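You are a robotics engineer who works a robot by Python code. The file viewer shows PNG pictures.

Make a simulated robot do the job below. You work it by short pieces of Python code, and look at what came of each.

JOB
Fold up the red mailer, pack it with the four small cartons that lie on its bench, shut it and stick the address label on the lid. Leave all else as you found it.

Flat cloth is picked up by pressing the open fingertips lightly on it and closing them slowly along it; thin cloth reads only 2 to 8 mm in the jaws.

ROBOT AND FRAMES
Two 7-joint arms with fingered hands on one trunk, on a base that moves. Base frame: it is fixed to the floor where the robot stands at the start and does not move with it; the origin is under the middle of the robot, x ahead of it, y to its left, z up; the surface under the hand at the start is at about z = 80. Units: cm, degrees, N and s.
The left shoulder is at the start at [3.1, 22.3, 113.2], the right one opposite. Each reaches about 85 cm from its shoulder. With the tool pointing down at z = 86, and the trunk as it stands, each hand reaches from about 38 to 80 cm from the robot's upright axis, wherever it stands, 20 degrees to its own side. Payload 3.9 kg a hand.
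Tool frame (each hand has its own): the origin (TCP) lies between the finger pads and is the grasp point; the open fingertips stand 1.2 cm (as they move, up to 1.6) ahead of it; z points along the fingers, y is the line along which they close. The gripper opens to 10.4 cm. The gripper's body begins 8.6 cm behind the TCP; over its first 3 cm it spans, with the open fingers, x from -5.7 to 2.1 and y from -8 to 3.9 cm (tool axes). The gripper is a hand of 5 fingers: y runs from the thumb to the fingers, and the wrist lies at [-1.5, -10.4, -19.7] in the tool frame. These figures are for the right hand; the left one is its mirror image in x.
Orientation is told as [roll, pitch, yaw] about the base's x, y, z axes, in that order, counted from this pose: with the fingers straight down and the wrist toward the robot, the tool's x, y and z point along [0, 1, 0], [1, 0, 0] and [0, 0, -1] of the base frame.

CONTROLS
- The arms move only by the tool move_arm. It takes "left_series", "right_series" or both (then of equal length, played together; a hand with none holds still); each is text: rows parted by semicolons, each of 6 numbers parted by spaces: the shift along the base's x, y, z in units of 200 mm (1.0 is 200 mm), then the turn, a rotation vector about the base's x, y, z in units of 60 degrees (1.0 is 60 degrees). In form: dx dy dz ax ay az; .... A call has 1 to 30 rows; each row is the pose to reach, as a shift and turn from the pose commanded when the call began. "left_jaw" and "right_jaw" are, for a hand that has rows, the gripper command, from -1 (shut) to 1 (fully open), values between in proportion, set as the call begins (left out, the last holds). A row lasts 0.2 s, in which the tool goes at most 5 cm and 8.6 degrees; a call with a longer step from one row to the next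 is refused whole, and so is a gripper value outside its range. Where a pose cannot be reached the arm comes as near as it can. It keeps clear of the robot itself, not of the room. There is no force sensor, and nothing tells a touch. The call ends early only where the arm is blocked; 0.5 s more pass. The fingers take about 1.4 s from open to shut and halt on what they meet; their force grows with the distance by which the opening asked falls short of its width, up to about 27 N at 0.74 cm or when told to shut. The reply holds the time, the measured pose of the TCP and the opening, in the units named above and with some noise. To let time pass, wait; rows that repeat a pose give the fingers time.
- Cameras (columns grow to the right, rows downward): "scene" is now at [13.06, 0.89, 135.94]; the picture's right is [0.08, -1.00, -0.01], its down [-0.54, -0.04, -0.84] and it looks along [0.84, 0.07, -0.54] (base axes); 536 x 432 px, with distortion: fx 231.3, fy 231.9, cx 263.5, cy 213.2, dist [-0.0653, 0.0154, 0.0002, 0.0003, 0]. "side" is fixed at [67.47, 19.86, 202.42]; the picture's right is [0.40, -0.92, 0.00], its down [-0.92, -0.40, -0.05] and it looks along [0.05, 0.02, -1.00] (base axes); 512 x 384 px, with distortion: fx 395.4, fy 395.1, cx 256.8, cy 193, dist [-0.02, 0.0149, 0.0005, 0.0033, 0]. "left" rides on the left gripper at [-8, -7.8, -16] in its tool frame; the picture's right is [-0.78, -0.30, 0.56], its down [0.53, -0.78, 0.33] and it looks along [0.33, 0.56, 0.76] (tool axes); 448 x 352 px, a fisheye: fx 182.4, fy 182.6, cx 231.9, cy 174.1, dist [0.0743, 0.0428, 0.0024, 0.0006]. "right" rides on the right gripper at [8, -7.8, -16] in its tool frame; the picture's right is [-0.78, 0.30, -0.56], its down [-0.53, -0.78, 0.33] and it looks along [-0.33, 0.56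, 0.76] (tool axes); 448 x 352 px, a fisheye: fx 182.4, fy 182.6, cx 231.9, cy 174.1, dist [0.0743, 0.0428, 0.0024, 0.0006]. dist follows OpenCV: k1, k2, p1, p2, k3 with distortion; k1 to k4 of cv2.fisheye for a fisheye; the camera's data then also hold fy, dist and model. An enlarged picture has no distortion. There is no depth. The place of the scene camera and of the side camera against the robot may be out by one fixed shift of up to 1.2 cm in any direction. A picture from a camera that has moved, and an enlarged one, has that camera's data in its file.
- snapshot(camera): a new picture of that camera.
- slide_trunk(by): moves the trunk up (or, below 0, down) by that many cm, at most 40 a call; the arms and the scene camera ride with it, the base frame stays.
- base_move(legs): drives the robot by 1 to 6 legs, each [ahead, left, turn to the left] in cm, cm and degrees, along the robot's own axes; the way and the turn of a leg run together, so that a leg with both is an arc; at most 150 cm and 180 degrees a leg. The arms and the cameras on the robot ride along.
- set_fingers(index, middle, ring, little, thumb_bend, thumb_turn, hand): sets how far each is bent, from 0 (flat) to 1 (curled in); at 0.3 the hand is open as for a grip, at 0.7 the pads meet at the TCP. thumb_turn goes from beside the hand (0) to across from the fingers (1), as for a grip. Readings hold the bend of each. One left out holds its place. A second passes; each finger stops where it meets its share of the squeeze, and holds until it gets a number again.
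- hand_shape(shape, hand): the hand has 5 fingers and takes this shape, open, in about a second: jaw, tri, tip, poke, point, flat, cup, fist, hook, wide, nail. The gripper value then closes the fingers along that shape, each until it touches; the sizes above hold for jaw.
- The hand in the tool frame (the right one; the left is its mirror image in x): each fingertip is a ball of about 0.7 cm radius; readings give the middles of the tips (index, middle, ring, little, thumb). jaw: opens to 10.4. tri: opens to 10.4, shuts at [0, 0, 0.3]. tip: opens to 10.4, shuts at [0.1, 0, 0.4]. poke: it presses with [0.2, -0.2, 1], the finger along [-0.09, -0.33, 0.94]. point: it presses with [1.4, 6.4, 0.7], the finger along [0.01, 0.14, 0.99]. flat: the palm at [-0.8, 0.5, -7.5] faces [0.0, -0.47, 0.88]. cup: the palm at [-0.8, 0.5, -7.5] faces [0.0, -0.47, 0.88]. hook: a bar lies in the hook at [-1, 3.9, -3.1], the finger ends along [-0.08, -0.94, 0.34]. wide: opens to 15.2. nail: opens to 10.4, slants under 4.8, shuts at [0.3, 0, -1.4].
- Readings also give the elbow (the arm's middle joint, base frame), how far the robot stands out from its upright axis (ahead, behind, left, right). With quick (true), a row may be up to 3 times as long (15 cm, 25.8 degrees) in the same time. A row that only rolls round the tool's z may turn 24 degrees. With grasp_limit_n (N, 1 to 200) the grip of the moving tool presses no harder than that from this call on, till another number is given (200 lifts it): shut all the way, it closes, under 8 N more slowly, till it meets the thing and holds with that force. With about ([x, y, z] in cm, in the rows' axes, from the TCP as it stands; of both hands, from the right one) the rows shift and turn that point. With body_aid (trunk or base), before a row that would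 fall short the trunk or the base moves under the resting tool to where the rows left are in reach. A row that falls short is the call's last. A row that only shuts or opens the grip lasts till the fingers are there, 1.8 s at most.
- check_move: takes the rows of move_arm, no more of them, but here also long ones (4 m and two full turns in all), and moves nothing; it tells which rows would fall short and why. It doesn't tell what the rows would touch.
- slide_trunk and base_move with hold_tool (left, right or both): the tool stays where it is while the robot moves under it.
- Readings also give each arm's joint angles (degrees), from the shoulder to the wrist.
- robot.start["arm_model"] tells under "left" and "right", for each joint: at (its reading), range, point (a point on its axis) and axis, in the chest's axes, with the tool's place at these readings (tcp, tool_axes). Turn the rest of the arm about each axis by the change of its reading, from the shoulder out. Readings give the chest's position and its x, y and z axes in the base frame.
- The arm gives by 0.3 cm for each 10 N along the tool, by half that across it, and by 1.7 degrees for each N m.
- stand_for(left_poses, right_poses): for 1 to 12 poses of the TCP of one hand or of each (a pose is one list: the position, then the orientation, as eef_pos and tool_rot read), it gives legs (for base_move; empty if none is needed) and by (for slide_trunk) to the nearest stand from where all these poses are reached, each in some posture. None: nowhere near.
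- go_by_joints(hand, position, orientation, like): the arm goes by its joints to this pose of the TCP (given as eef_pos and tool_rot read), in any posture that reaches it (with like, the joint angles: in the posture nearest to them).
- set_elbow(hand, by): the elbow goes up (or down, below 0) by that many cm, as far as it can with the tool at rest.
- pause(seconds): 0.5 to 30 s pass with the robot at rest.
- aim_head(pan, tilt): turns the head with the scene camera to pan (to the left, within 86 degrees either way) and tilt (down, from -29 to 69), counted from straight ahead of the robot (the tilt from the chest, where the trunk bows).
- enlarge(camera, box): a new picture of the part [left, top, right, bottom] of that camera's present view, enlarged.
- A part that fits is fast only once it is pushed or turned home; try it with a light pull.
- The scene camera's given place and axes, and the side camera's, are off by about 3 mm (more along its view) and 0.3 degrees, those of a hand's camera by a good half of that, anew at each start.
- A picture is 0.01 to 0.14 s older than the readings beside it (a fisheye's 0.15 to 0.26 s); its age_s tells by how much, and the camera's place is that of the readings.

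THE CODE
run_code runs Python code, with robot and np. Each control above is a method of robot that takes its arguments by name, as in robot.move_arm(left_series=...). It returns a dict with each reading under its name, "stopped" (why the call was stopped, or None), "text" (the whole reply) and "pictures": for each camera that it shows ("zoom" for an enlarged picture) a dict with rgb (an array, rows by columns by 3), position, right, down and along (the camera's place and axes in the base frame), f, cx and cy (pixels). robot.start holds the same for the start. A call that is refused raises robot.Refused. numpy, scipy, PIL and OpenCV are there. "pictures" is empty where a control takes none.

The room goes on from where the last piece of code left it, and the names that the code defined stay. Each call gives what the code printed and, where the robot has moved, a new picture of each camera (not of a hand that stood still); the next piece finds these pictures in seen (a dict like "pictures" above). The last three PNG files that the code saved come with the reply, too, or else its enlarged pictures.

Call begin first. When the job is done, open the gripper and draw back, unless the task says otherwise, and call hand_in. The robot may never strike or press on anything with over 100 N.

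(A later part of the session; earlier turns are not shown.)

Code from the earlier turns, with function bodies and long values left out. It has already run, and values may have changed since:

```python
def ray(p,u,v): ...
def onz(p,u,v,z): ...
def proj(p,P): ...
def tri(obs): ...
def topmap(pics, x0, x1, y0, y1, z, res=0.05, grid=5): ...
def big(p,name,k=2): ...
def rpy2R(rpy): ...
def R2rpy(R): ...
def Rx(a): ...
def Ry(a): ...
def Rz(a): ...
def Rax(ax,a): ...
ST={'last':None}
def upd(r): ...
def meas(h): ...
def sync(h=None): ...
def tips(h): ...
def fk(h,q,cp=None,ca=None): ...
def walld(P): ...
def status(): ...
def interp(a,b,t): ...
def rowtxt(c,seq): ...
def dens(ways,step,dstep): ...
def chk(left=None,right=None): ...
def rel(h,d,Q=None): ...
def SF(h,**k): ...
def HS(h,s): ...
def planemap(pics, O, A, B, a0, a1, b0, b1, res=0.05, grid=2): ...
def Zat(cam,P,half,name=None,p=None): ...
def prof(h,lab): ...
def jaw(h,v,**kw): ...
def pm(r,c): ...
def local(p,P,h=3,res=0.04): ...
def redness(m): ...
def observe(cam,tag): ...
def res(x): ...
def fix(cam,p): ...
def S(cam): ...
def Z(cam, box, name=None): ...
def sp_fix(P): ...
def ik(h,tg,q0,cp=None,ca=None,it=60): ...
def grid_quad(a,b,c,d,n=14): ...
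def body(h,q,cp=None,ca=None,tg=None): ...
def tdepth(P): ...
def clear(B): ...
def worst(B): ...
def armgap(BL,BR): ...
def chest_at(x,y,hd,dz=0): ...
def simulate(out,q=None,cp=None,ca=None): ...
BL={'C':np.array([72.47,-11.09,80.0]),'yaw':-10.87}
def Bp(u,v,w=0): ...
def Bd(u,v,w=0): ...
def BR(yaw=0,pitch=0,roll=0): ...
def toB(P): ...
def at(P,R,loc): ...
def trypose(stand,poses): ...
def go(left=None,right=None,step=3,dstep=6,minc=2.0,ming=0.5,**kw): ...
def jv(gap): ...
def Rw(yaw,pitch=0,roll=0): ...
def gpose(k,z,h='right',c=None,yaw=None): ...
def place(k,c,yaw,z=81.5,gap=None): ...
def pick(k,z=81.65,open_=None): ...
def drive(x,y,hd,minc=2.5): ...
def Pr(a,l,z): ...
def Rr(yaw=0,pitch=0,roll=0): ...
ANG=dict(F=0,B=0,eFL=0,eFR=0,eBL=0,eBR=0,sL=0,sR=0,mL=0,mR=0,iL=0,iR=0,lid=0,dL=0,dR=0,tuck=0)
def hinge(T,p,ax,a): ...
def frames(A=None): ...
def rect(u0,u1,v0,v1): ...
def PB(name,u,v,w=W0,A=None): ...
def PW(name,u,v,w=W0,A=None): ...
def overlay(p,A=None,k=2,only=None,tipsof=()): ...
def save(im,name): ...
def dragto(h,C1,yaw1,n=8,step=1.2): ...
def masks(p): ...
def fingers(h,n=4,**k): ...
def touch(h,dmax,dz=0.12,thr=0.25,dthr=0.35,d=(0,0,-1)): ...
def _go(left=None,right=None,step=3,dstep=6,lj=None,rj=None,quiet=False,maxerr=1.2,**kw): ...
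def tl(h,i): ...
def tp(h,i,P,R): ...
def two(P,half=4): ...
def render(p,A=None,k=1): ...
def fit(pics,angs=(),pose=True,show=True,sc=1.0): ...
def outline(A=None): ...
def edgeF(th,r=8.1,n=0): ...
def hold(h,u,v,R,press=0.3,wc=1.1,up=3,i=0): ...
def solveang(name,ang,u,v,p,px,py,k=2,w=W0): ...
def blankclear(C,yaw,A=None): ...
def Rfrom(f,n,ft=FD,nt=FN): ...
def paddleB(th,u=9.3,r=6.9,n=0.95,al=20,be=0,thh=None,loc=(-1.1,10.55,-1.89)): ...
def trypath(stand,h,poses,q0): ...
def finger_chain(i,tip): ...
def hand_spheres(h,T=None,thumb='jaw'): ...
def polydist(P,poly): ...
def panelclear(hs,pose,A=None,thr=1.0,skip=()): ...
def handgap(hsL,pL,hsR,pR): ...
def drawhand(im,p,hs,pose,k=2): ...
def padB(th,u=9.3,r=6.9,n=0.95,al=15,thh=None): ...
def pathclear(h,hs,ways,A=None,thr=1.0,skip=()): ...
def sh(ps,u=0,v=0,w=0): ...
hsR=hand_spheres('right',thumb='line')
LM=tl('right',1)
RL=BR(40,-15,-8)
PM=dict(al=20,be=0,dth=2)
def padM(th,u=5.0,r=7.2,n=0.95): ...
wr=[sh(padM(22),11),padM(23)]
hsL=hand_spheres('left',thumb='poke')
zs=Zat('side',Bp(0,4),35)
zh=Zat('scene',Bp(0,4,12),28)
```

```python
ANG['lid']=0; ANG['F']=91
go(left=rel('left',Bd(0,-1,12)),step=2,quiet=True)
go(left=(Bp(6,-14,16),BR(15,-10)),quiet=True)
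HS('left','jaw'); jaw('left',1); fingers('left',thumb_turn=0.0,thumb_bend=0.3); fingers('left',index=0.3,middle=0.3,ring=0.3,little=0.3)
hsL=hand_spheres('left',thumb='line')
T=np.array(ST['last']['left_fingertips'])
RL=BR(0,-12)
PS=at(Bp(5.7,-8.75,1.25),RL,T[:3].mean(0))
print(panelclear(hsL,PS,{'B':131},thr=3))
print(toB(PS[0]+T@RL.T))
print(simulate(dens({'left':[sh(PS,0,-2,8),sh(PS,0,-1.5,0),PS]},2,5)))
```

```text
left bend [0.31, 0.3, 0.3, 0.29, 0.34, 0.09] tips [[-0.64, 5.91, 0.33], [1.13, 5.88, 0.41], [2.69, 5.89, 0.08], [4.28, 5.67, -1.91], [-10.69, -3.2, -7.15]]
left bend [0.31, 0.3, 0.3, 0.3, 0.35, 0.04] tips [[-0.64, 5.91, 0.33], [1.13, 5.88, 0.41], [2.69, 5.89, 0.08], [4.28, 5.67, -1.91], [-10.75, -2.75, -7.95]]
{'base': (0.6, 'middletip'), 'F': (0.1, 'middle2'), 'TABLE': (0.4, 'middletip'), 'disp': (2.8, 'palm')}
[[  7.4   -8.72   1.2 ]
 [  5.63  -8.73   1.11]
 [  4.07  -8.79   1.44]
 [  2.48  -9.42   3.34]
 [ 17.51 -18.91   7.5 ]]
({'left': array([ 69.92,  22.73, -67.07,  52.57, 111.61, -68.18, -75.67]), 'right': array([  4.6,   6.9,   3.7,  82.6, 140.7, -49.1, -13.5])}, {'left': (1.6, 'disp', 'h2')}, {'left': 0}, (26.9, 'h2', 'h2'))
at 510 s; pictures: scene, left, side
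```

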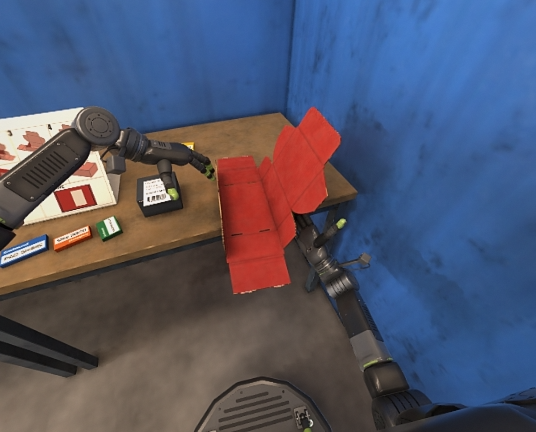

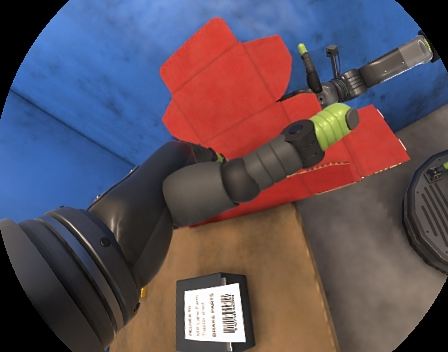

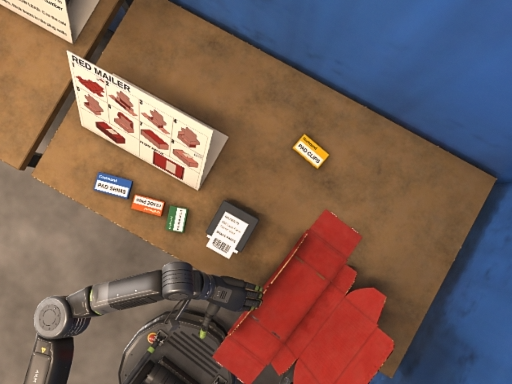

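```python
RL=BR(4,-18)
PS=at(Bp(7.6,-8.75,1.2),RL,T[:3].mean(0))
print(panelclear(hsL,PS,{'B':131},thr=3)); print(toB(PS[0]+T@RL.T))
go(left=[sh(PS,1,-2,9),sh(PS,0,-1.5,0)],step=2,minc=1.0,quiet=True)
go(left=PS,step=0.6,minc=1.0); print(toB(tips('left')))
go(right=[padM(54,u=7,r=6.9,n=1.6)]+[padM(t,u=7,r=np.interp(t,[62,100],[6.9,6.5]),n=0.6) for t in range(62,101,4)],step=0.7,dstep=4); print(toB(tips('right')),toB(tips('left')))
zs=Zat('side',Bp(0,4),35); zh=Zat('scene',Bp(0,4,12),28); ANG['B']=98; sv=dict(BL); fit([zs,zh],['B']); save(overlay(zh),'a.png'); save(overlay(zs),'b.png')
```

```text
{'base': (0.5, 'indextip'), 'F': (0.1, 'indextip'), 'eFR': (1.5, 'indextip'), 'sR': (1.9, 'indextip'), 'TABLE': (0.4, 'middletip'), 'disp': (3.8, 'palm')}
[[  9.29  -8.6    1.15]
 [  7.53  -8.73   1.07]
 [  5.98  -8.93   1.38]
 [  4.45  -9.86   3.21]
 [ 20.13 -18.66   6.35]]
plan {'left': (3.7, 'disp', 'h1')} {'left': 0} (26.9, 'h2', 'h2') {'left': array([ 64,  29, -65,  63, 114, -61, -73])}
left pos [42.38 16.92 79.52] rpy [   0.   -18.1 -100.1] gap 14.26 q [ 63  29 -64  64 114 -60 -72] elb [24. 52. 98.] err [-0.17 -0.09 -0.12] 0.1deg
right pos [30.64 -4.44 86.84] rpy [124.7   1.1 -28. ] gap 15.28 q [  5   7   4  82 141 -49 -14] elb [-14.  -3.  80.] err [-0.07  0.09  0.04] 0.3deg
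base [-13.21, 23.34, -13.3] chest [-13.95, 23.43, 112.95] t 512.9 stopped None
  clearance left (4.0, 'disp', 'h1')
[[  9.43  -8.47   1.04]
 [  7.66  -8.6    0.96]
 [  6.11  -8.8    1.27]
 [  4.59  -9.74   3.1 ]
 [ 20.28 -18.53   6.22]]
plan {'right': (9.6, 'table', 'h2')} {'right': 0} (24.5, 'h2', 'h2') {'right': array([  8,  28,  -9,  97, 114, -41, -11])}
left pos [42.39 16.93 79.51] rpy [  -0.1  -18.1 -100. ] gap 14.14 q [ 63  29 -64  64 114 -60 -73] elb [24. 52. 98.] err [-0.16 -0.08 -0.13] 0.2deg
right pos [29.47 -0.3  85.05] rpy [ 80.3 -13.7 -13.8] gap 15.28 q [  7  28  -9  97 114 -40 -11] elb [-16. -15.  84.] err [-0.06 -0.13  0.16] 0.5deg
base [-13.21, 23.34, -13.3] chest [-13.95, 23.4, 112.95] t 517.4 stopped None
  clearance right (10.2, 'table', 'h2')
[[ 8.37  7.84  8.91]
 [ 6.73  7.99  6.96]
 [ 7.44  8.52  4.64]
 [ 8.97 10.11  2.12]
 [23.13 11.83 16.03]] [[  9.5   -8.39   1.25]
 [  7.67  -8.37   1.3 ]
 [  6.1   -8.82   1.26]
 [  4.48  -9.76   2.97]
 [ 20.26 -18.53   6.23]]
fit [47.43  0.79] yaw -104.14 {'B': 95.8} cost 10458->3842
at 518 s; pictures: scene, right, left, side, a.png, b.png
```

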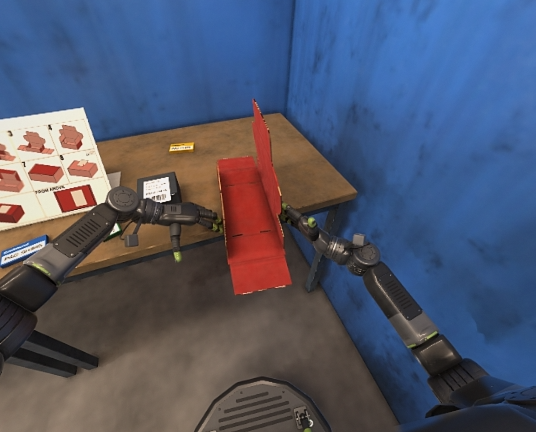

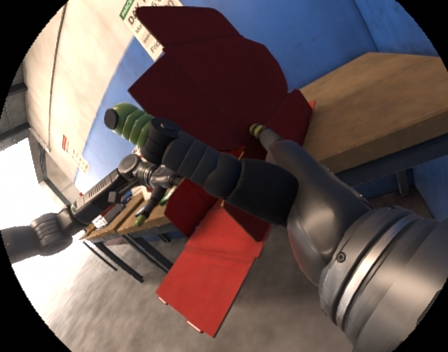

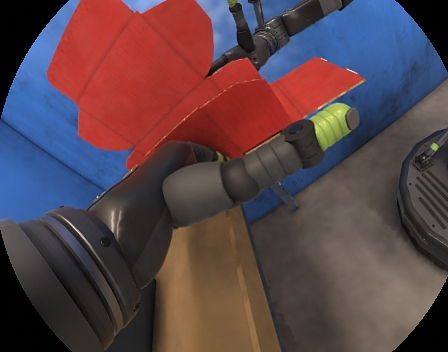

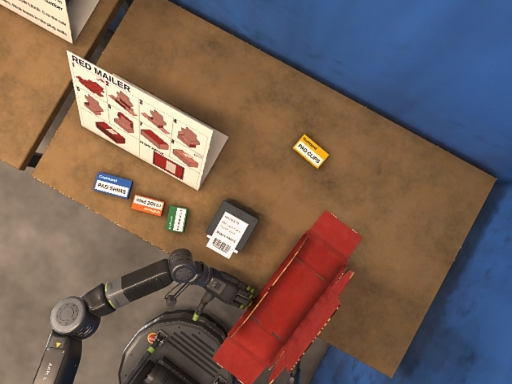

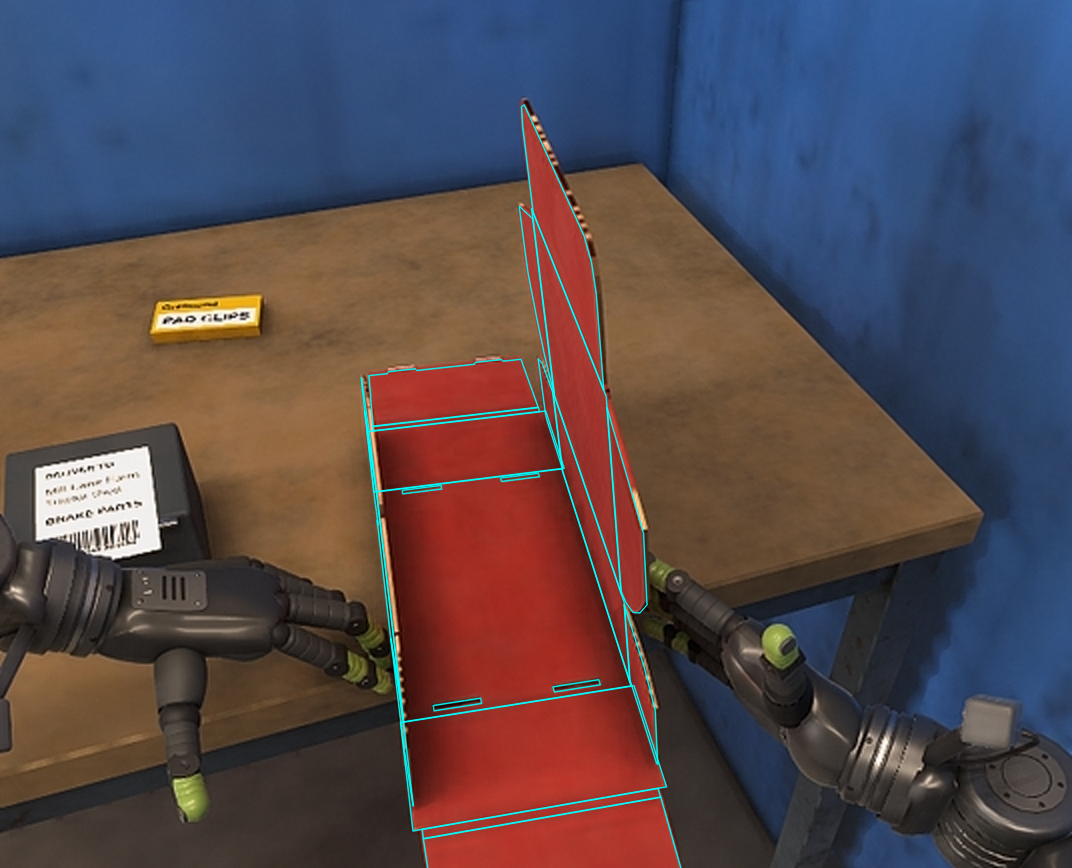

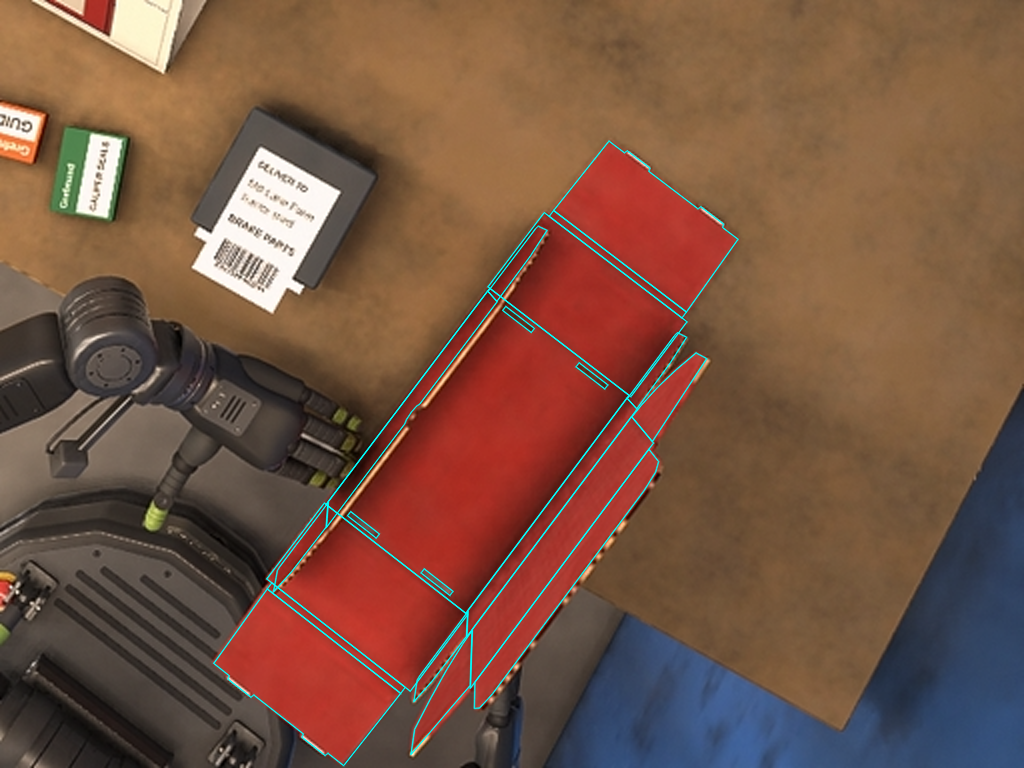

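```python
d=Bd(-4,4,0)
go(left=rel('left',d),right=rel('right',d),step=0.7,minc=1.0,quiet=True); BL['C']=BL['C']+d
zs=Zat('side',Bp(0,4),35); zh=Zat('scene',Bp(0,4,12),28); fit([zs,zh],['B']); print(toB(tips('right'))[:3],toB(tips('left'))[:3],tdepth(np.array([Bp(7,7.6),Bp(7,-7.6)])))
uu=toB(tips('right'))[1][0]
go(right=[padM(t,u=uu+0.2,r=6.5,n=0.6) for t in range(103,120,4)],step=0.7,dstep=4,quiet=True)
zs=Zat('side',Bp(0,0),35); zh=Zat('scene',Bp(0,0,12),28); ANG['B']=116; fit([zs,zh],['B','lid']); save(overlay(zh),'a.png'); save(overlay(zs),'b.png'); print(toB(tips('right'))[:3],toB(tips('left'))[:3])
```

```text
clearance left (1.3, 'disp', 'h1')
fit [49.91 -3.32] yaw -102.20 {'B': 95.1} cost 8377->3751
[[7.73 8.08 8.73]
 [6.19 8.07 6.92]
 [6.82 8.67 4.64]] [[ 8.17 -8.8   1.15]
 [ 6.3  -8.23  1.33]
 [ 4.85 -8.57  1.56]] [0.15 1.98]
fit [49.56 -3.02] yaw -103.08 {'B': 115.8, 'lid': 0.1} cost 6023->4556
[[7.46 5.19 8.31]
 [5.83 5.86 6.59]
 [6.4  7.35 4.6 ]] [[ 7.89 -8.36  1.15]
 [ 6.55 -7.84  1.42]
 [ 4.46 -8.27  1.68]]
at 522 s; pictures: scene, right, left, side, a.png, b.png
```

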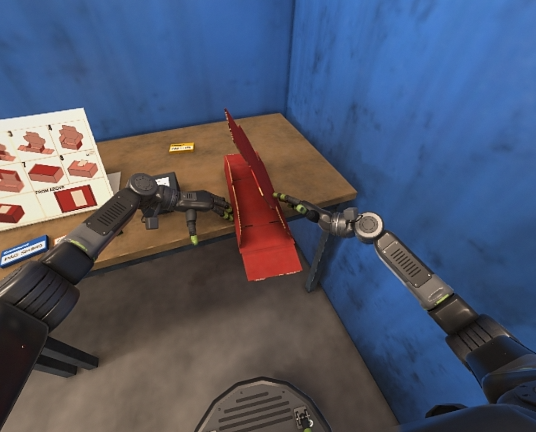

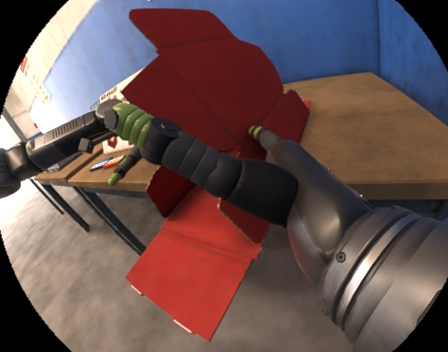

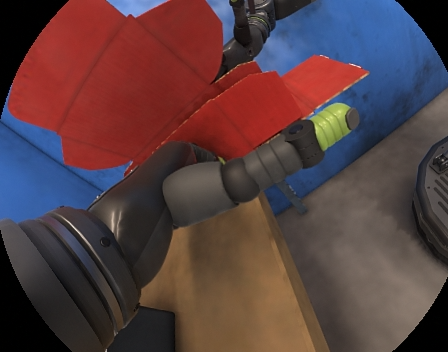

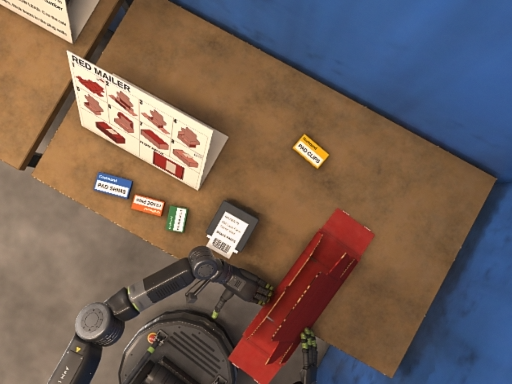

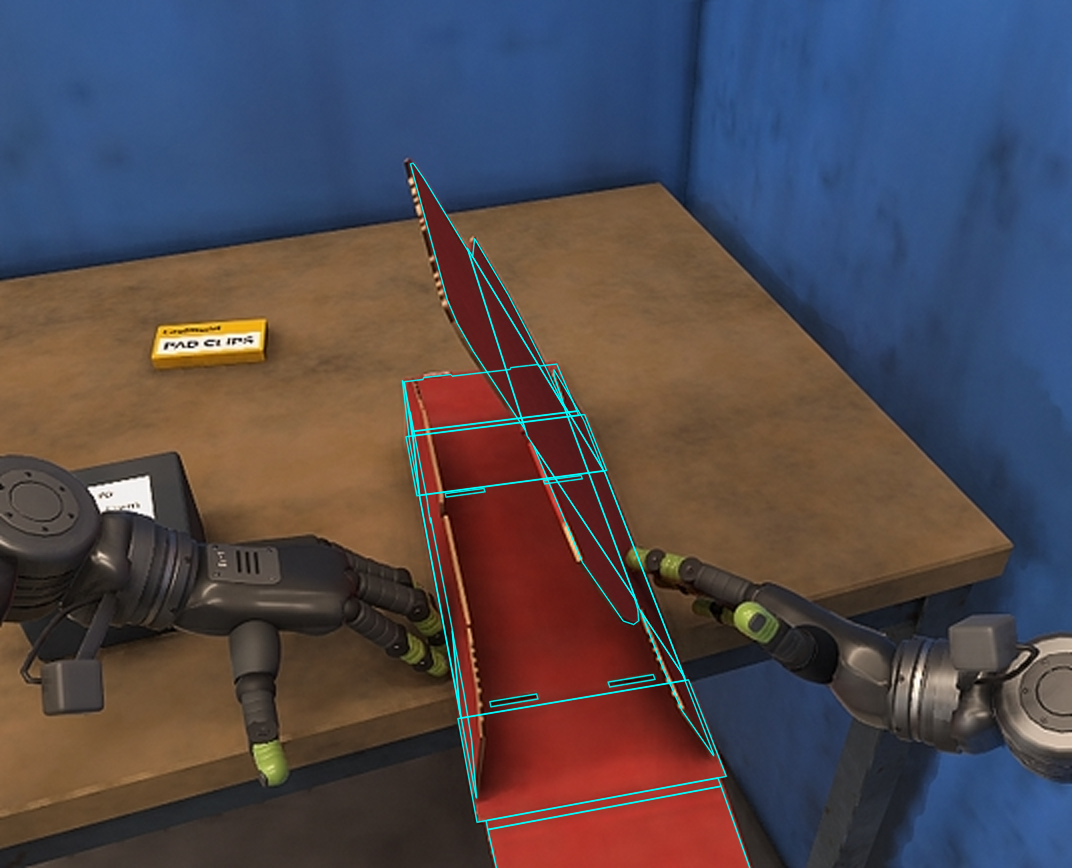

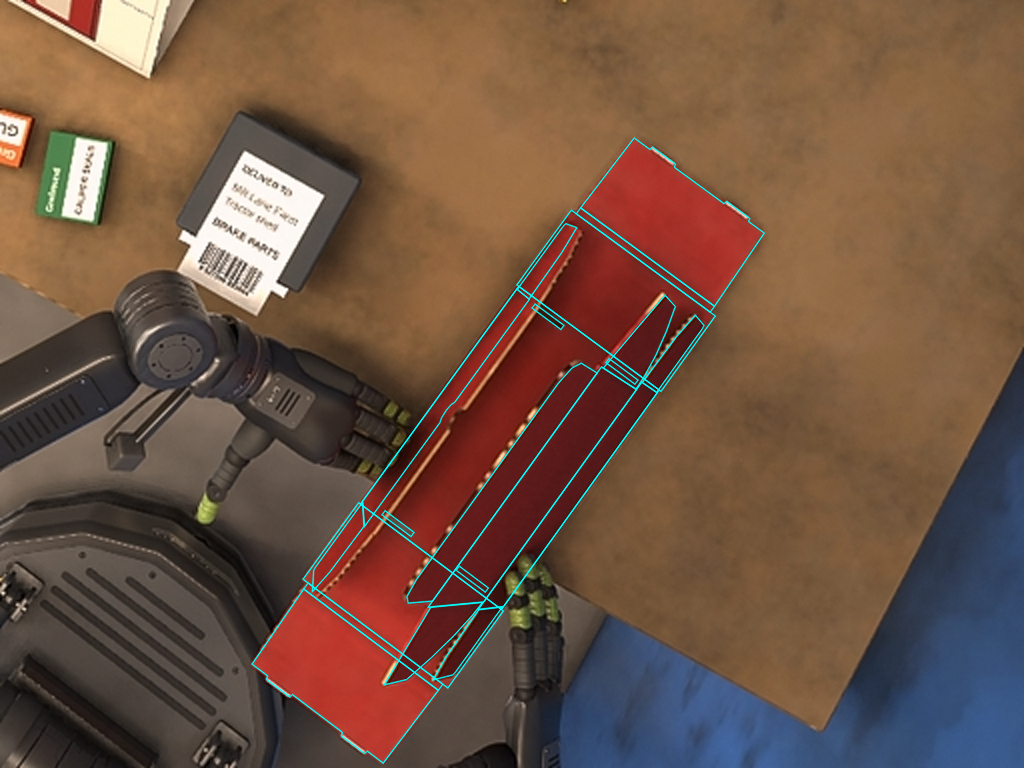

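```python
go(right=[padM(t,u=uu,r=6.5,n=0.6) for t in (122,125,128,130)],step=0.7,dstep=4,quiet=True); upd(robot.pause(seconds=1))
zs=Zat('side',Bp(0,0),35); zh=Zat('scene',Bp(0,0,12),28); ANG['B']=128; fit([zs,zh],['B']); save(overlay(zh),'a.png')
go(right=[padM(t,u=uu,r=6.6,n=n) for t,n in zip(range(124,73,-6),np.linspace(0.6,1.6,9))],step=0.8,dstep=5,quiet=True)
go(left=rel('left',Bd(2,-1.5,0.3)),step=1,minc=1,quiet=True); upd(robot.pause(seconds=2))
zs=Zat('side',Bp(0,4),35); zh=Zat('scene',Bp(0,4,12),28); ANG['B']=86; fit([zs,zh],['B','lid']); save(overlay(zh),'b.png'); save(overlay(zs),'c.png')
```

```text
fit [49.25 -3.49] yaw -106.14 {'B': 129.5} cost 7870->3324
  clearance left (2.6, 'disp', 'h1')
fit [48.95 -3.9 ] yaw -106.89 {'B': 93.4, 'lid': -1.3} cost 15615->3565
at 532 s; pictures: scene, right, left, side, a.png, b.png, c.png
```

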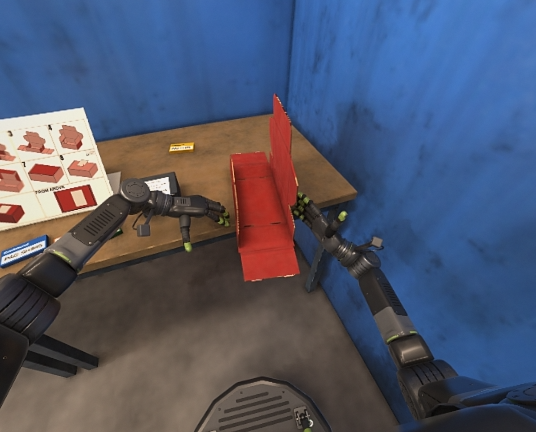

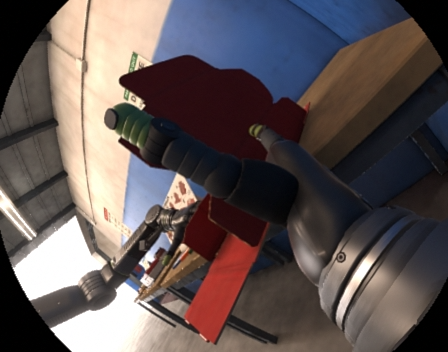

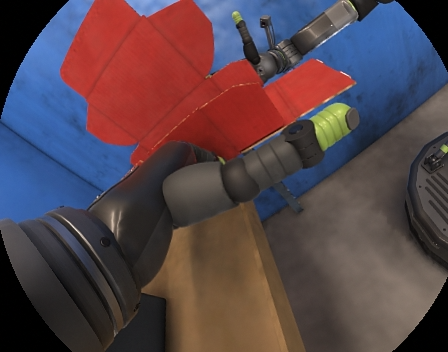

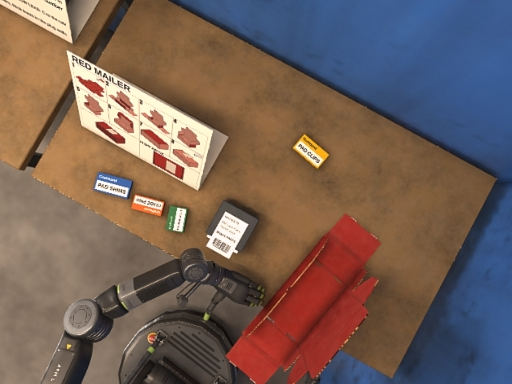

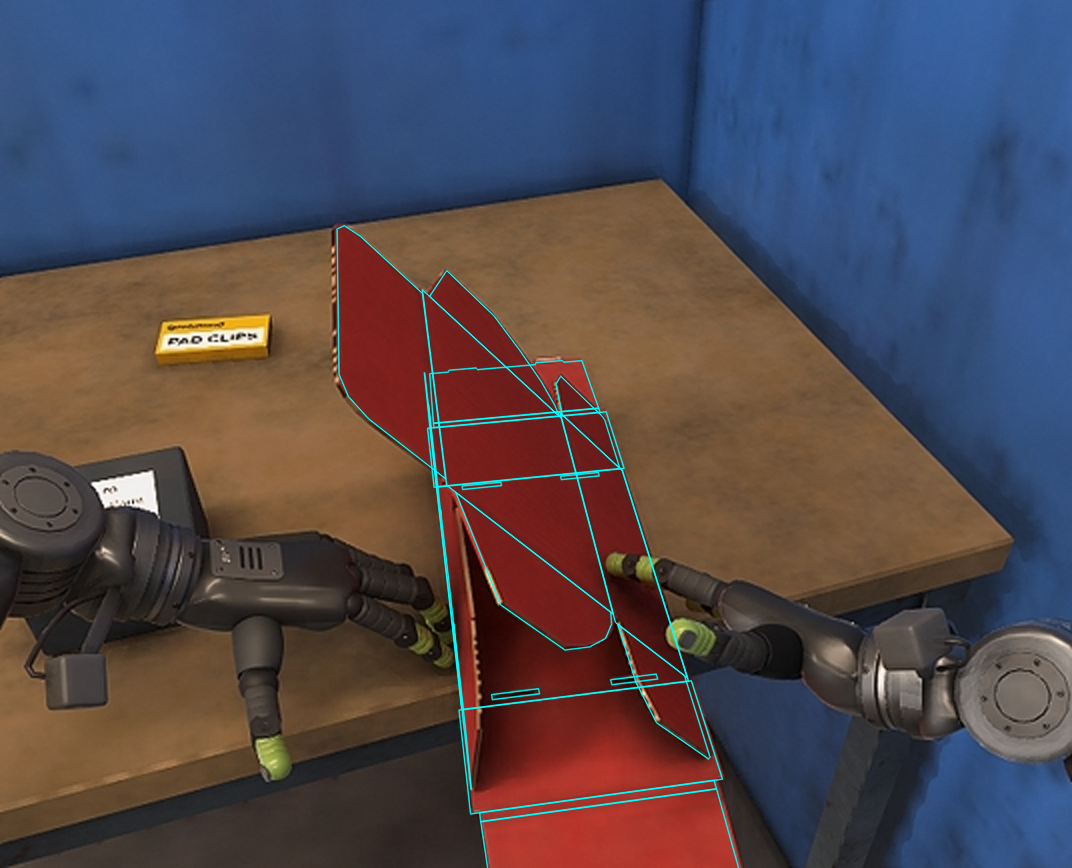

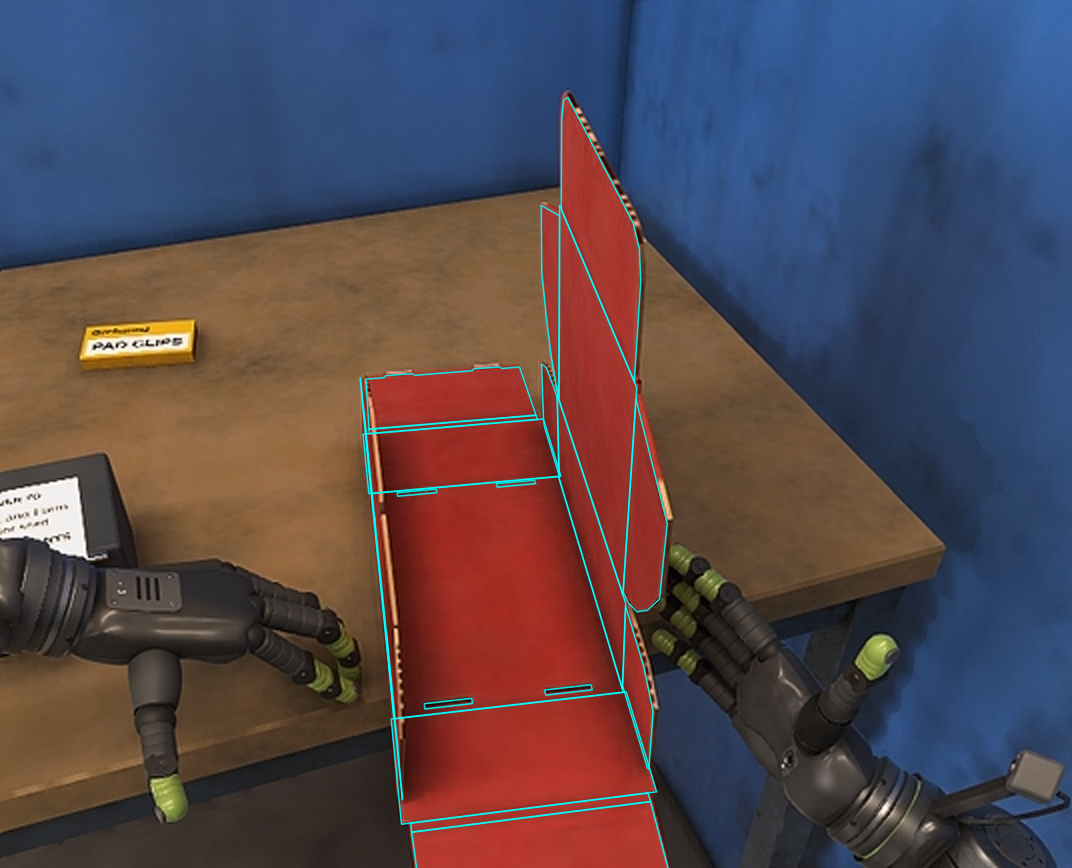

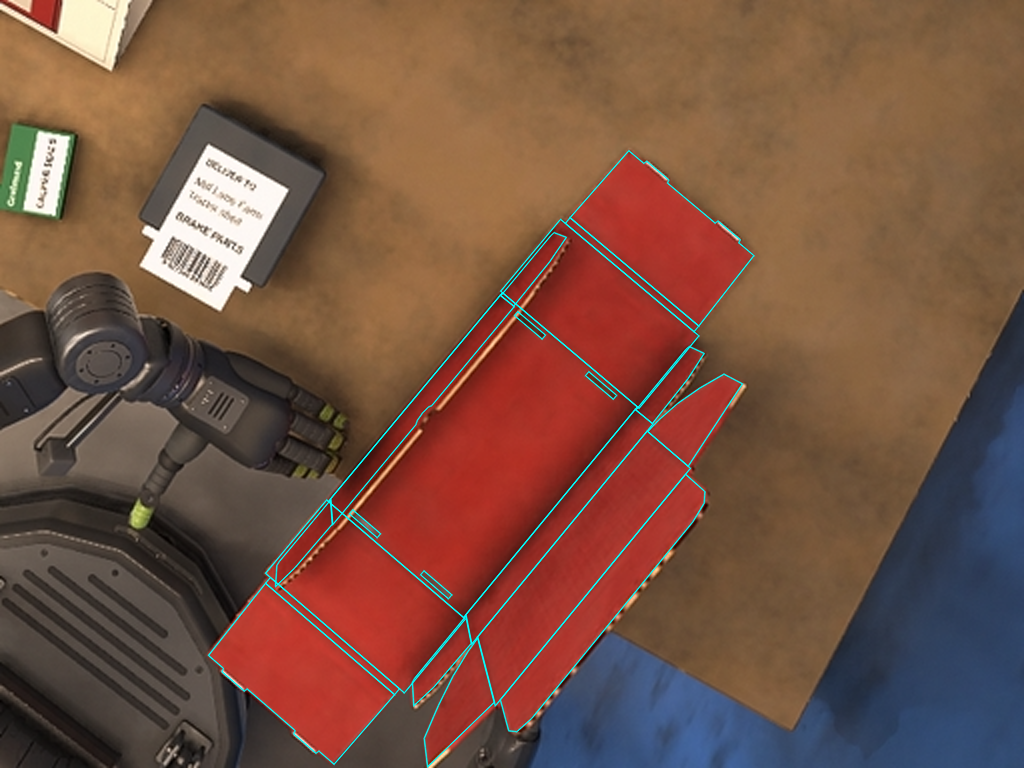

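```python
ANG['F']=93
go(right=[rel('right',Bd(3,3,0)),rel('right',Bd(12,6,3))],step=2,quiet=True)
go(left=[rel('left',Bd(3,-1,4)),(Bp(5,-12,17),BR(5,-5))],step=2,minc=1,quiet=True)
HS('left','jaw'); jaw('left',jv(5)); r=jaw('left',jv(5)); print(r['left_fingertips'])
go(left=(Bp(1,-7.4,13),BR(0)),quiet=True)
go(left=(Bp(1,-7.45,3.6),BR(0)),step=2); print(toB(tips('left')))
jaw('left',jv(1.5),grasp_limit_n=27); jaw('left',-1); r=jaw('left',-1); print(r['left_finger_gap'])
def look(angs=(),pose=True,sc=1.0,c=(0,2,8),hs=30,hh=26):
    global zs,zh
    zs=Zat('side',Bp(c[0],c[1]),hs); zh=Zat('scene',Bp(*c),hh); fit([zs,zh],list(angs),pose=pose,sc=sc)
    save(overlay(zh),'a.png'); save(overlay(zs),'b.png')
look(['B'])
dragto('left',[55.3,-4.5],-93,n=5)
look(['B'])
```

```text
[[-0.57, 3.22, 0.34], [1.02, 3.19, 0.36], [2.82, 3.29, 0.03], [4.23, 3.41, -1.24], [-0.01, -3.3, 0.31]]
plan {'left': (17.5, 'disp', 'h1')} {'left': np.float64(2.8)} (34.9, 'h2', 'h2') {'left': array([ 92,  -9, -71,  12, 106, -77, -76])}
Traceback (most recent call last):
  File "code76", line 6, in <module>
    go(left=(Bp(1,-7.4,13),BR(0)),quiet=True)
    ~~^^^^^^^^^^^^^^^^^^^^^^^^^^^^^^^^^^^^^^^
  File "code22", line 11, in go
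    if bad: raise RuntimeError('plan refused')
            ^^^^^^^^^^^^^^^^^^^^^^^^^^^^^^^^^^
RuntimeError: plan refused
at 540 s; pictures: scene, right, left, side
```

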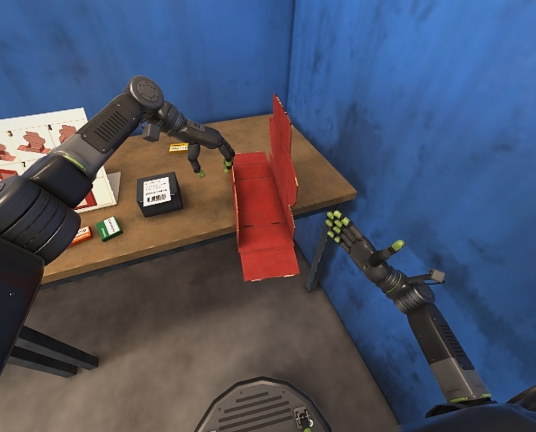

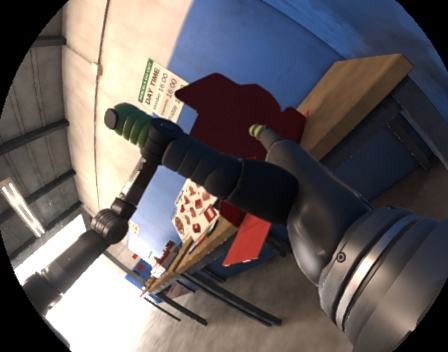

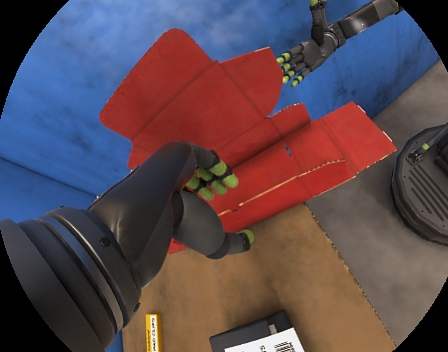

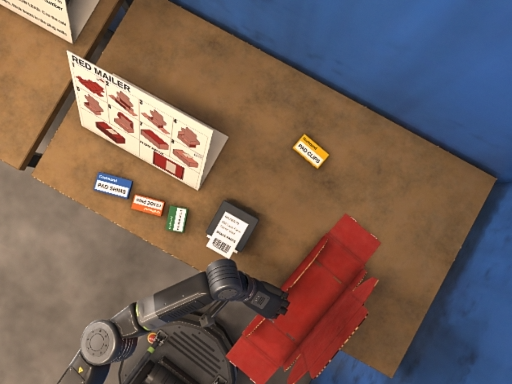

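```python
def look(angs=(),pose=True,sc=1.0,c=(0,2,8),hs=30,hh=26):
    global zs,zh
    zs=Zat('side',Bp(c[0],c[1]),hs); zh=Zat('scene',Bp(*c),hh); fit([zs,zh],list(angs),pose=pose,sc=sc)
    save(overlay(zh),'a.png'); save(overlay(zs),'b.png')
go(left=rel('left',[-6,6,2]),quiet=True)
drive(0,23,-18)
robot.aim_head(pan=-10,tilt=48)
go(left=(Bp(1,-7.4,13),BR(0)),quiet=True)
go(left=(Bp(1,-7.45,3.6),BR(0)),step=2); print(toB(tips('left')))
jaw('left',jv(1.5),grasp_limit_n=27); jaw('left',-1); r=jaw('left',-1); print(r['left_finger_gap'])
look(['B'])
dragto('left',[55.3,-4.5],-93,n=5)
look(['B'])
```

```text
drive end [(18.9, 'disp', 'h2'), (9.8, 'wall', 'wrist')]
left pos [53.68  9.92 98.96] rpy [   0.    -5.  -106.8] gap 4.98 q [ 88  27 -69  72 108 -75 -46] elb [ 43.  46. 110.] err [0. 0. 0.] 0.0deg
right pos [ 27.99 -12.04  88.54] rpy [103.1 -11.6 -26.7] gap 15.26 q [-13  25  13 100 140 -57 -17] elb [-15. -10.  84.] err [0. 0. 0.] 0.0deg
base [-0.08, 22.57, -18.6] chest [-0.77, 23.05, 113.19] t 542.8 stopped None
plan {'left': (8.8, 'table', 'h2')} {'left': 0} (27.4, 'h2', 'h2') {'left': array([ 77,  16, -77,  68,  97, -63, -45])}
left pos [50.05  3.45 83.59] rpy [   0.2    0.  -106.7] gap 4.98 q [ 77  17 -77  68  97 -62 -45] elb [ 42.  41. 104.] err [-0.1  -0.07 -0.01] 0.3deg
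right pos [ 27.95 -12.05  88.57] rpy [103.1 -11.7 -26.7] gap 15.26 q [-13  25  13 100 140 -57 -17] elb [-15. -11.  84.] err [-0.04 -0.01  0.03] 0.1deg
base [-0.07, 22.57, -18.6] chest [-0.81, 23.03, 113.18] t 546.6 stopped None
  clearance left (8.8, 'table', 'h2')
[[  1.64  -4.13   3.25]
 [  0.05  -4.17   3.23]
 [ -1.75  -4.07   3.57]
 [ -3.16  -3.96   4.84]
 [  1.1  -10.65   3.28]]
0.01
fit [50.27 -3.97] yaw -95.56 {'B': 91.7} cost 30200->5909
plan {'left': (8.8, 'table', 'h2')} {'left': 0} (28.0, 'h2', 'h2') {'left': array([ 78,  11, -75,  53, 100, -65, -53])}
left pos [54.65  2.84 83.65] rpy [  -0.1   -0.1 -104.4] gap 0.01 q [ 79  12 -77  54 101 -64 -52] elb [ 41.  38. 104.] err [-0.2  -0.14  0.05] 0.2deg
right pos [ 27.95 -12.06  88.57] rpy [103.  -11.7 -26.9] gap 15.26 q [-13  25  13 100 140 -57 -17] elb [-15. -11.  84.] err [-0.04 -0.02  0.03] 0.3deg
base [-0.07, 22.57, -18.6] chest [-0.81, 23.03, 113.2] t 552.1 stopped None
  clearance left (8.9, 'table', 'h2')
fit [55.   -4.59] yaw -94.84 {'B': 91.3} cost 11415->5776
at 552 s; pictures: scene, right, left, side, a.png, b.png
```

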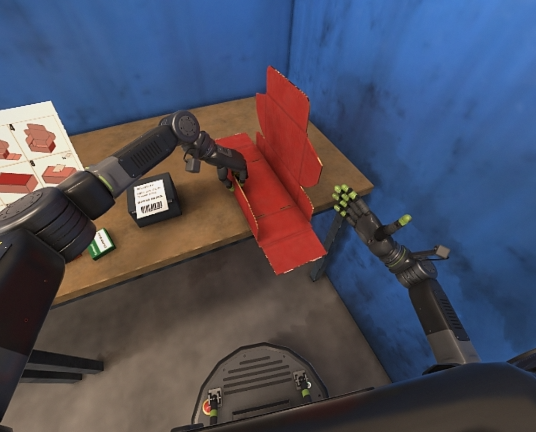

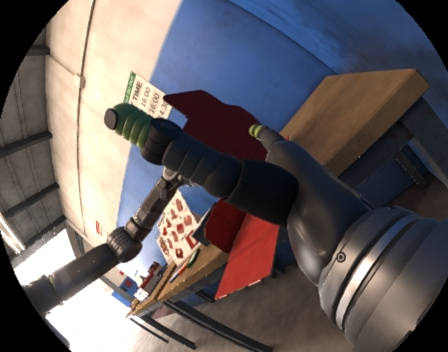

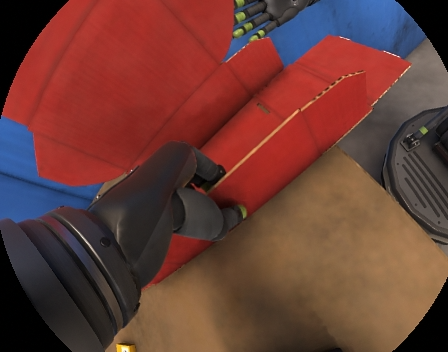

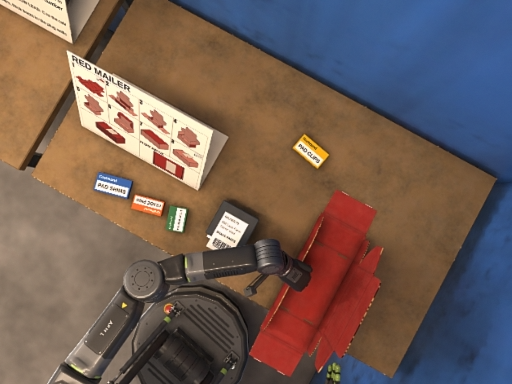

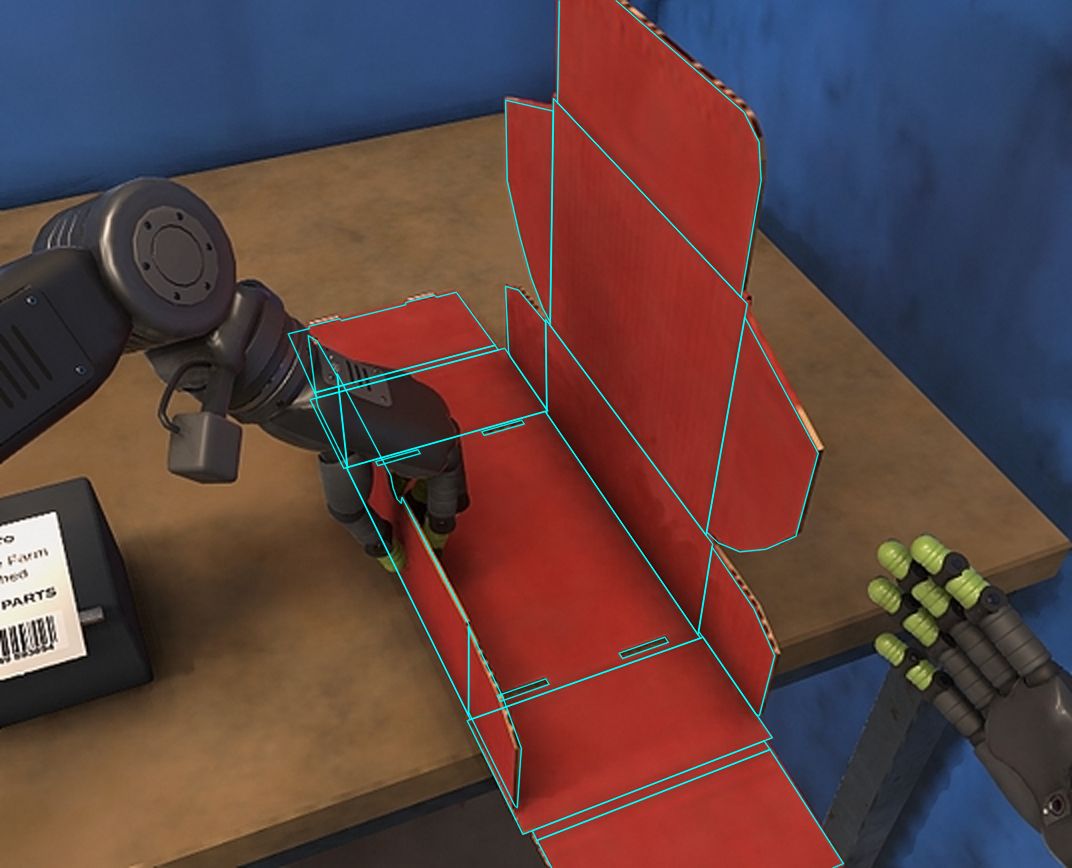

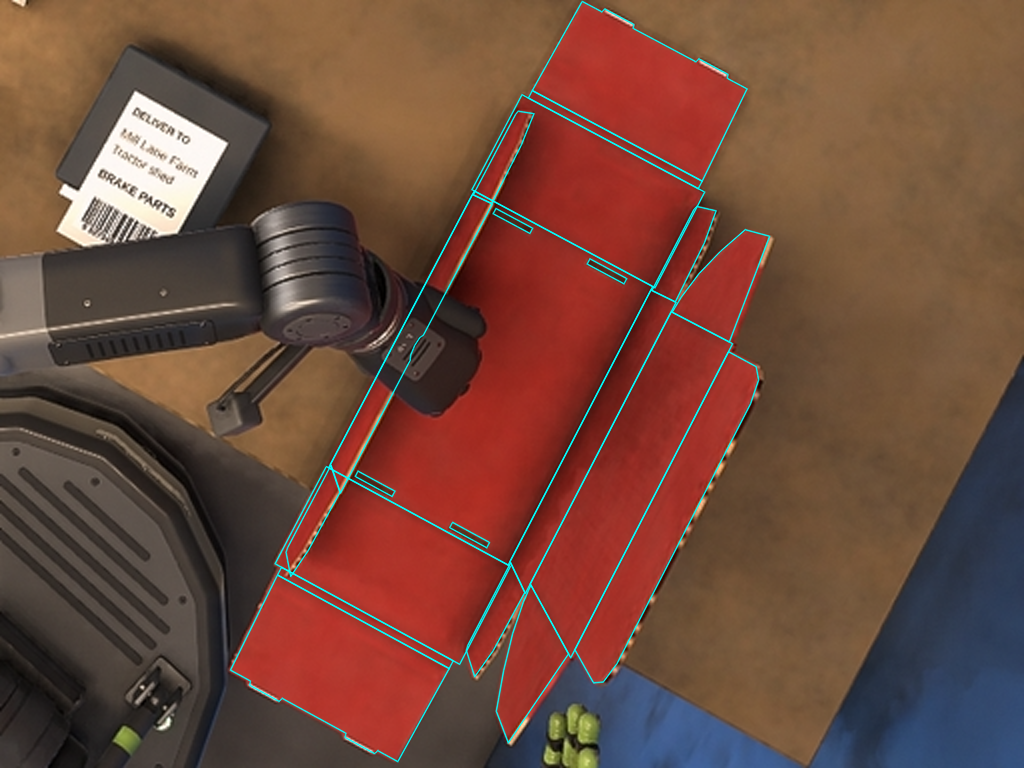

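```python
jaw('left',jv(4)); jaw('left',jv(4))
go(left=rel('left',[0,0,10]),quiet=True)
go(left=(Bp(-1,-3,15),BR(25,-8)),quiet=True)
HS('left','poke'); upd(robot.pause(seconds=1)); hsL=hand_spheres('left',thumb='poke')
look(['B'])
RL=BR(25,-8)
print(pathclear('left',hsL,[tp('left',0,Bp(-1,0.3,12),RL),tp('left',0,Bp(-1,0.3,1.1),RL)],thr=2,skip=('indextip','index2')))
def earpose(h,side,fb,phi,rho=5.3,n=0.95,w=3.2,slope=30,g0=22,loc=None):
    s=1 if side=='R' else -1; t=-1 if fb=='F' else 1; a=np.radians(phi)
    P=Bp(s*(11.5+rho*np.cos(a)+n*np.sin(a)),t*(7.65-rho*np.sin(a)+n*np.cos(a)),w)
    g=np.radians(np.interp(phi,[0,90],[g0,0])); sl=np.radians(slope)
    f=Bd(-s*np.cos(g)*np.cos(sl),-t*np.sin(g)*np.cos(sl),-np.sin(sl))
    return at(P,Rfrom(f,Bd(0,-1,0)-Bd(0,0,0) if True else None) if False else Rfrom(f,np.cross(Bd(0,0,1),f)*(1 if h=='right' else -1)),LM*[1 if h=='right' else -1,1,1] if loc is None else loc)
HS('right','flat'); fingers('right',thumb_turn=0,thumb_bend=0.3); T=fingers('right',index=0,middle=0,ring=0,little=0)
hsR=hand_spheres('right',thumb='line'); LM=tl('right',1)
PLh=tp('left',0,Bp(-1,0.3,1.1),RL)
for fb,A0 in (('B',{}),('F',{'eBR':82})):
  for phi in (0,30,60,90,120):
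    ps=earpose('right','R',fb,phi); print(fb,phi,panelclear(hsR,ps,dict(A0,**{'e'+fb+'R':phi}),thr=1.2),handgap(hsL,PLh,hsR,ps))
  trypath((0,22.6,-18.6),'right',[earpose('right','R',fb,p) for p in (0,60,120)],ST['last']['right_joint angles'])
```

```text
fit [55.01 -4.55] yaw -94.75 {'B': 91.3} cost 5244->5018
{'F': (1.6, 'thumb1', 12, 16)}
right bend [0.0, 0.0, 0.01, 0.0, 0.35, 0.04] tips [[1.18, 9.59, -2.52], [-1.04, 10.71, -1.95], [-3.23, 9.66, -2.44], [-5.55, 7.57, -3.64], [10.78, -2.78, -7.97]]
right bend [0.0, 0.0, 0.01, 0.0, 0.35, 0.04] tips [[1.18, 9.59, -2.52], [-1.04, 10.71, -1.95], [-3.23, 9.66, -2.44], [-5.55, 7.57, -3.64], [10.78, -2.78, -7.97]]
B 0 {'eBR': (-0.1, 'indextip')} (15.4, 'cam', 'indextip')
B 30 {'eBR': (-0.1, 'indextip'), 'sR': (0.8, 'ringtip'), 'mR': (0.6, 'littletip'), 'iR': (-0.0, 'littletip')} (13.3, 'cam', 'indextip')
B 60 {'eBR': (-0.1, 'indextip'), 'sR': (0.0, 'littletip'), 'mR': (-0.0, 'littletip'), 'iR': (0.1, 'littletip')} (10.4, 'cam', 'thumbtip')
B 90 {'eBR': (-0.0, 'indextip'), 'sR': (-0.0, 'littletip'), 'mR': (1.1, 'little2')} (7.0, 'cam', 'thumbtip')
B 120 {'base': (0.8, 'ringtip'), 'eBR': (0.0, 'middletip'), 'sR': (-0.0, 'littletip'), 'TABLE': (1.1, 'ringtip')} (5.0, 'cam', 'thumbtip')
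(0, 22.6, -18.6)
   e0.0 [ 16  79 -44 128  69 -13  89] (0.2, 'wall', 'elbow') elb [-12. -31. 106.] wr [ 14. -18.  97.]
   e0.0 [  5  48 -30 137  21 -47 121] (8.3, 'wall', 'elbow') elb [-10. -23.  91.] wr [16. -7. 97.]
   e0.0 [ 14  33 -34 130  13 -58 122] (7.4, 'table', 'h2') elb [ -3. -18.  86.] wr [21. -4. 97.]
F 0 {'eFR': (0.2, 'middletip')} (9.5, 'cam', 'indextip')
F 30 {'eFR': (0.2, 'middletip'), 'sR': (0.8, 'littletip'), 'mR': (0.4, 'littletip'), 'iR': (0.2, 'littletip')} (9.0, 'cam', 'indextip')
F 60 {'eFR': (0.1, 'middletip'), 'sR': (-0.0, 'littletip'), 'mR': (-0.0, 'littletip'), 'iR': (0.1, 'littletip')} (8.3, 'cam', 'index2')
F 90 {'eFR': (-0.0, 'indextip'), 'sR': (-0.0, 'littletip'), 'mR': (1.1, 'little2')} (6.5, 'cam', 'thumbtip')
F 120 {'base': (0.8, 'ringtip'), 'eFR': (-0.3, 'indextip'), 'sR': (-0.0, 'littletip'), 'TABLE': (1.1, 'ringtip')} (4.2, 'cam', 'thumbtip')
(0, 22.6, -18.6)
   e0.0 [  7   2 -58 127 138  83 -42] (12.0, 'table', 'h2') elb [-2. -0. 80.] wr [18. 17. 97.]
   e0.4 [ 12  24 -51 136 164  72 -43] (11.3, 'table', 'h2') elb [ -3. -13.  83.] wr [17.  6. 96.]
   e1.6 [ 106   23 -147  128  164   66   50] (6.6, 'table', 'h2') elb [ 21. -20. 118.] wr [21. -0. 95.]
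at 566 s; pictures: scene, left, side, a.png, b.png
```

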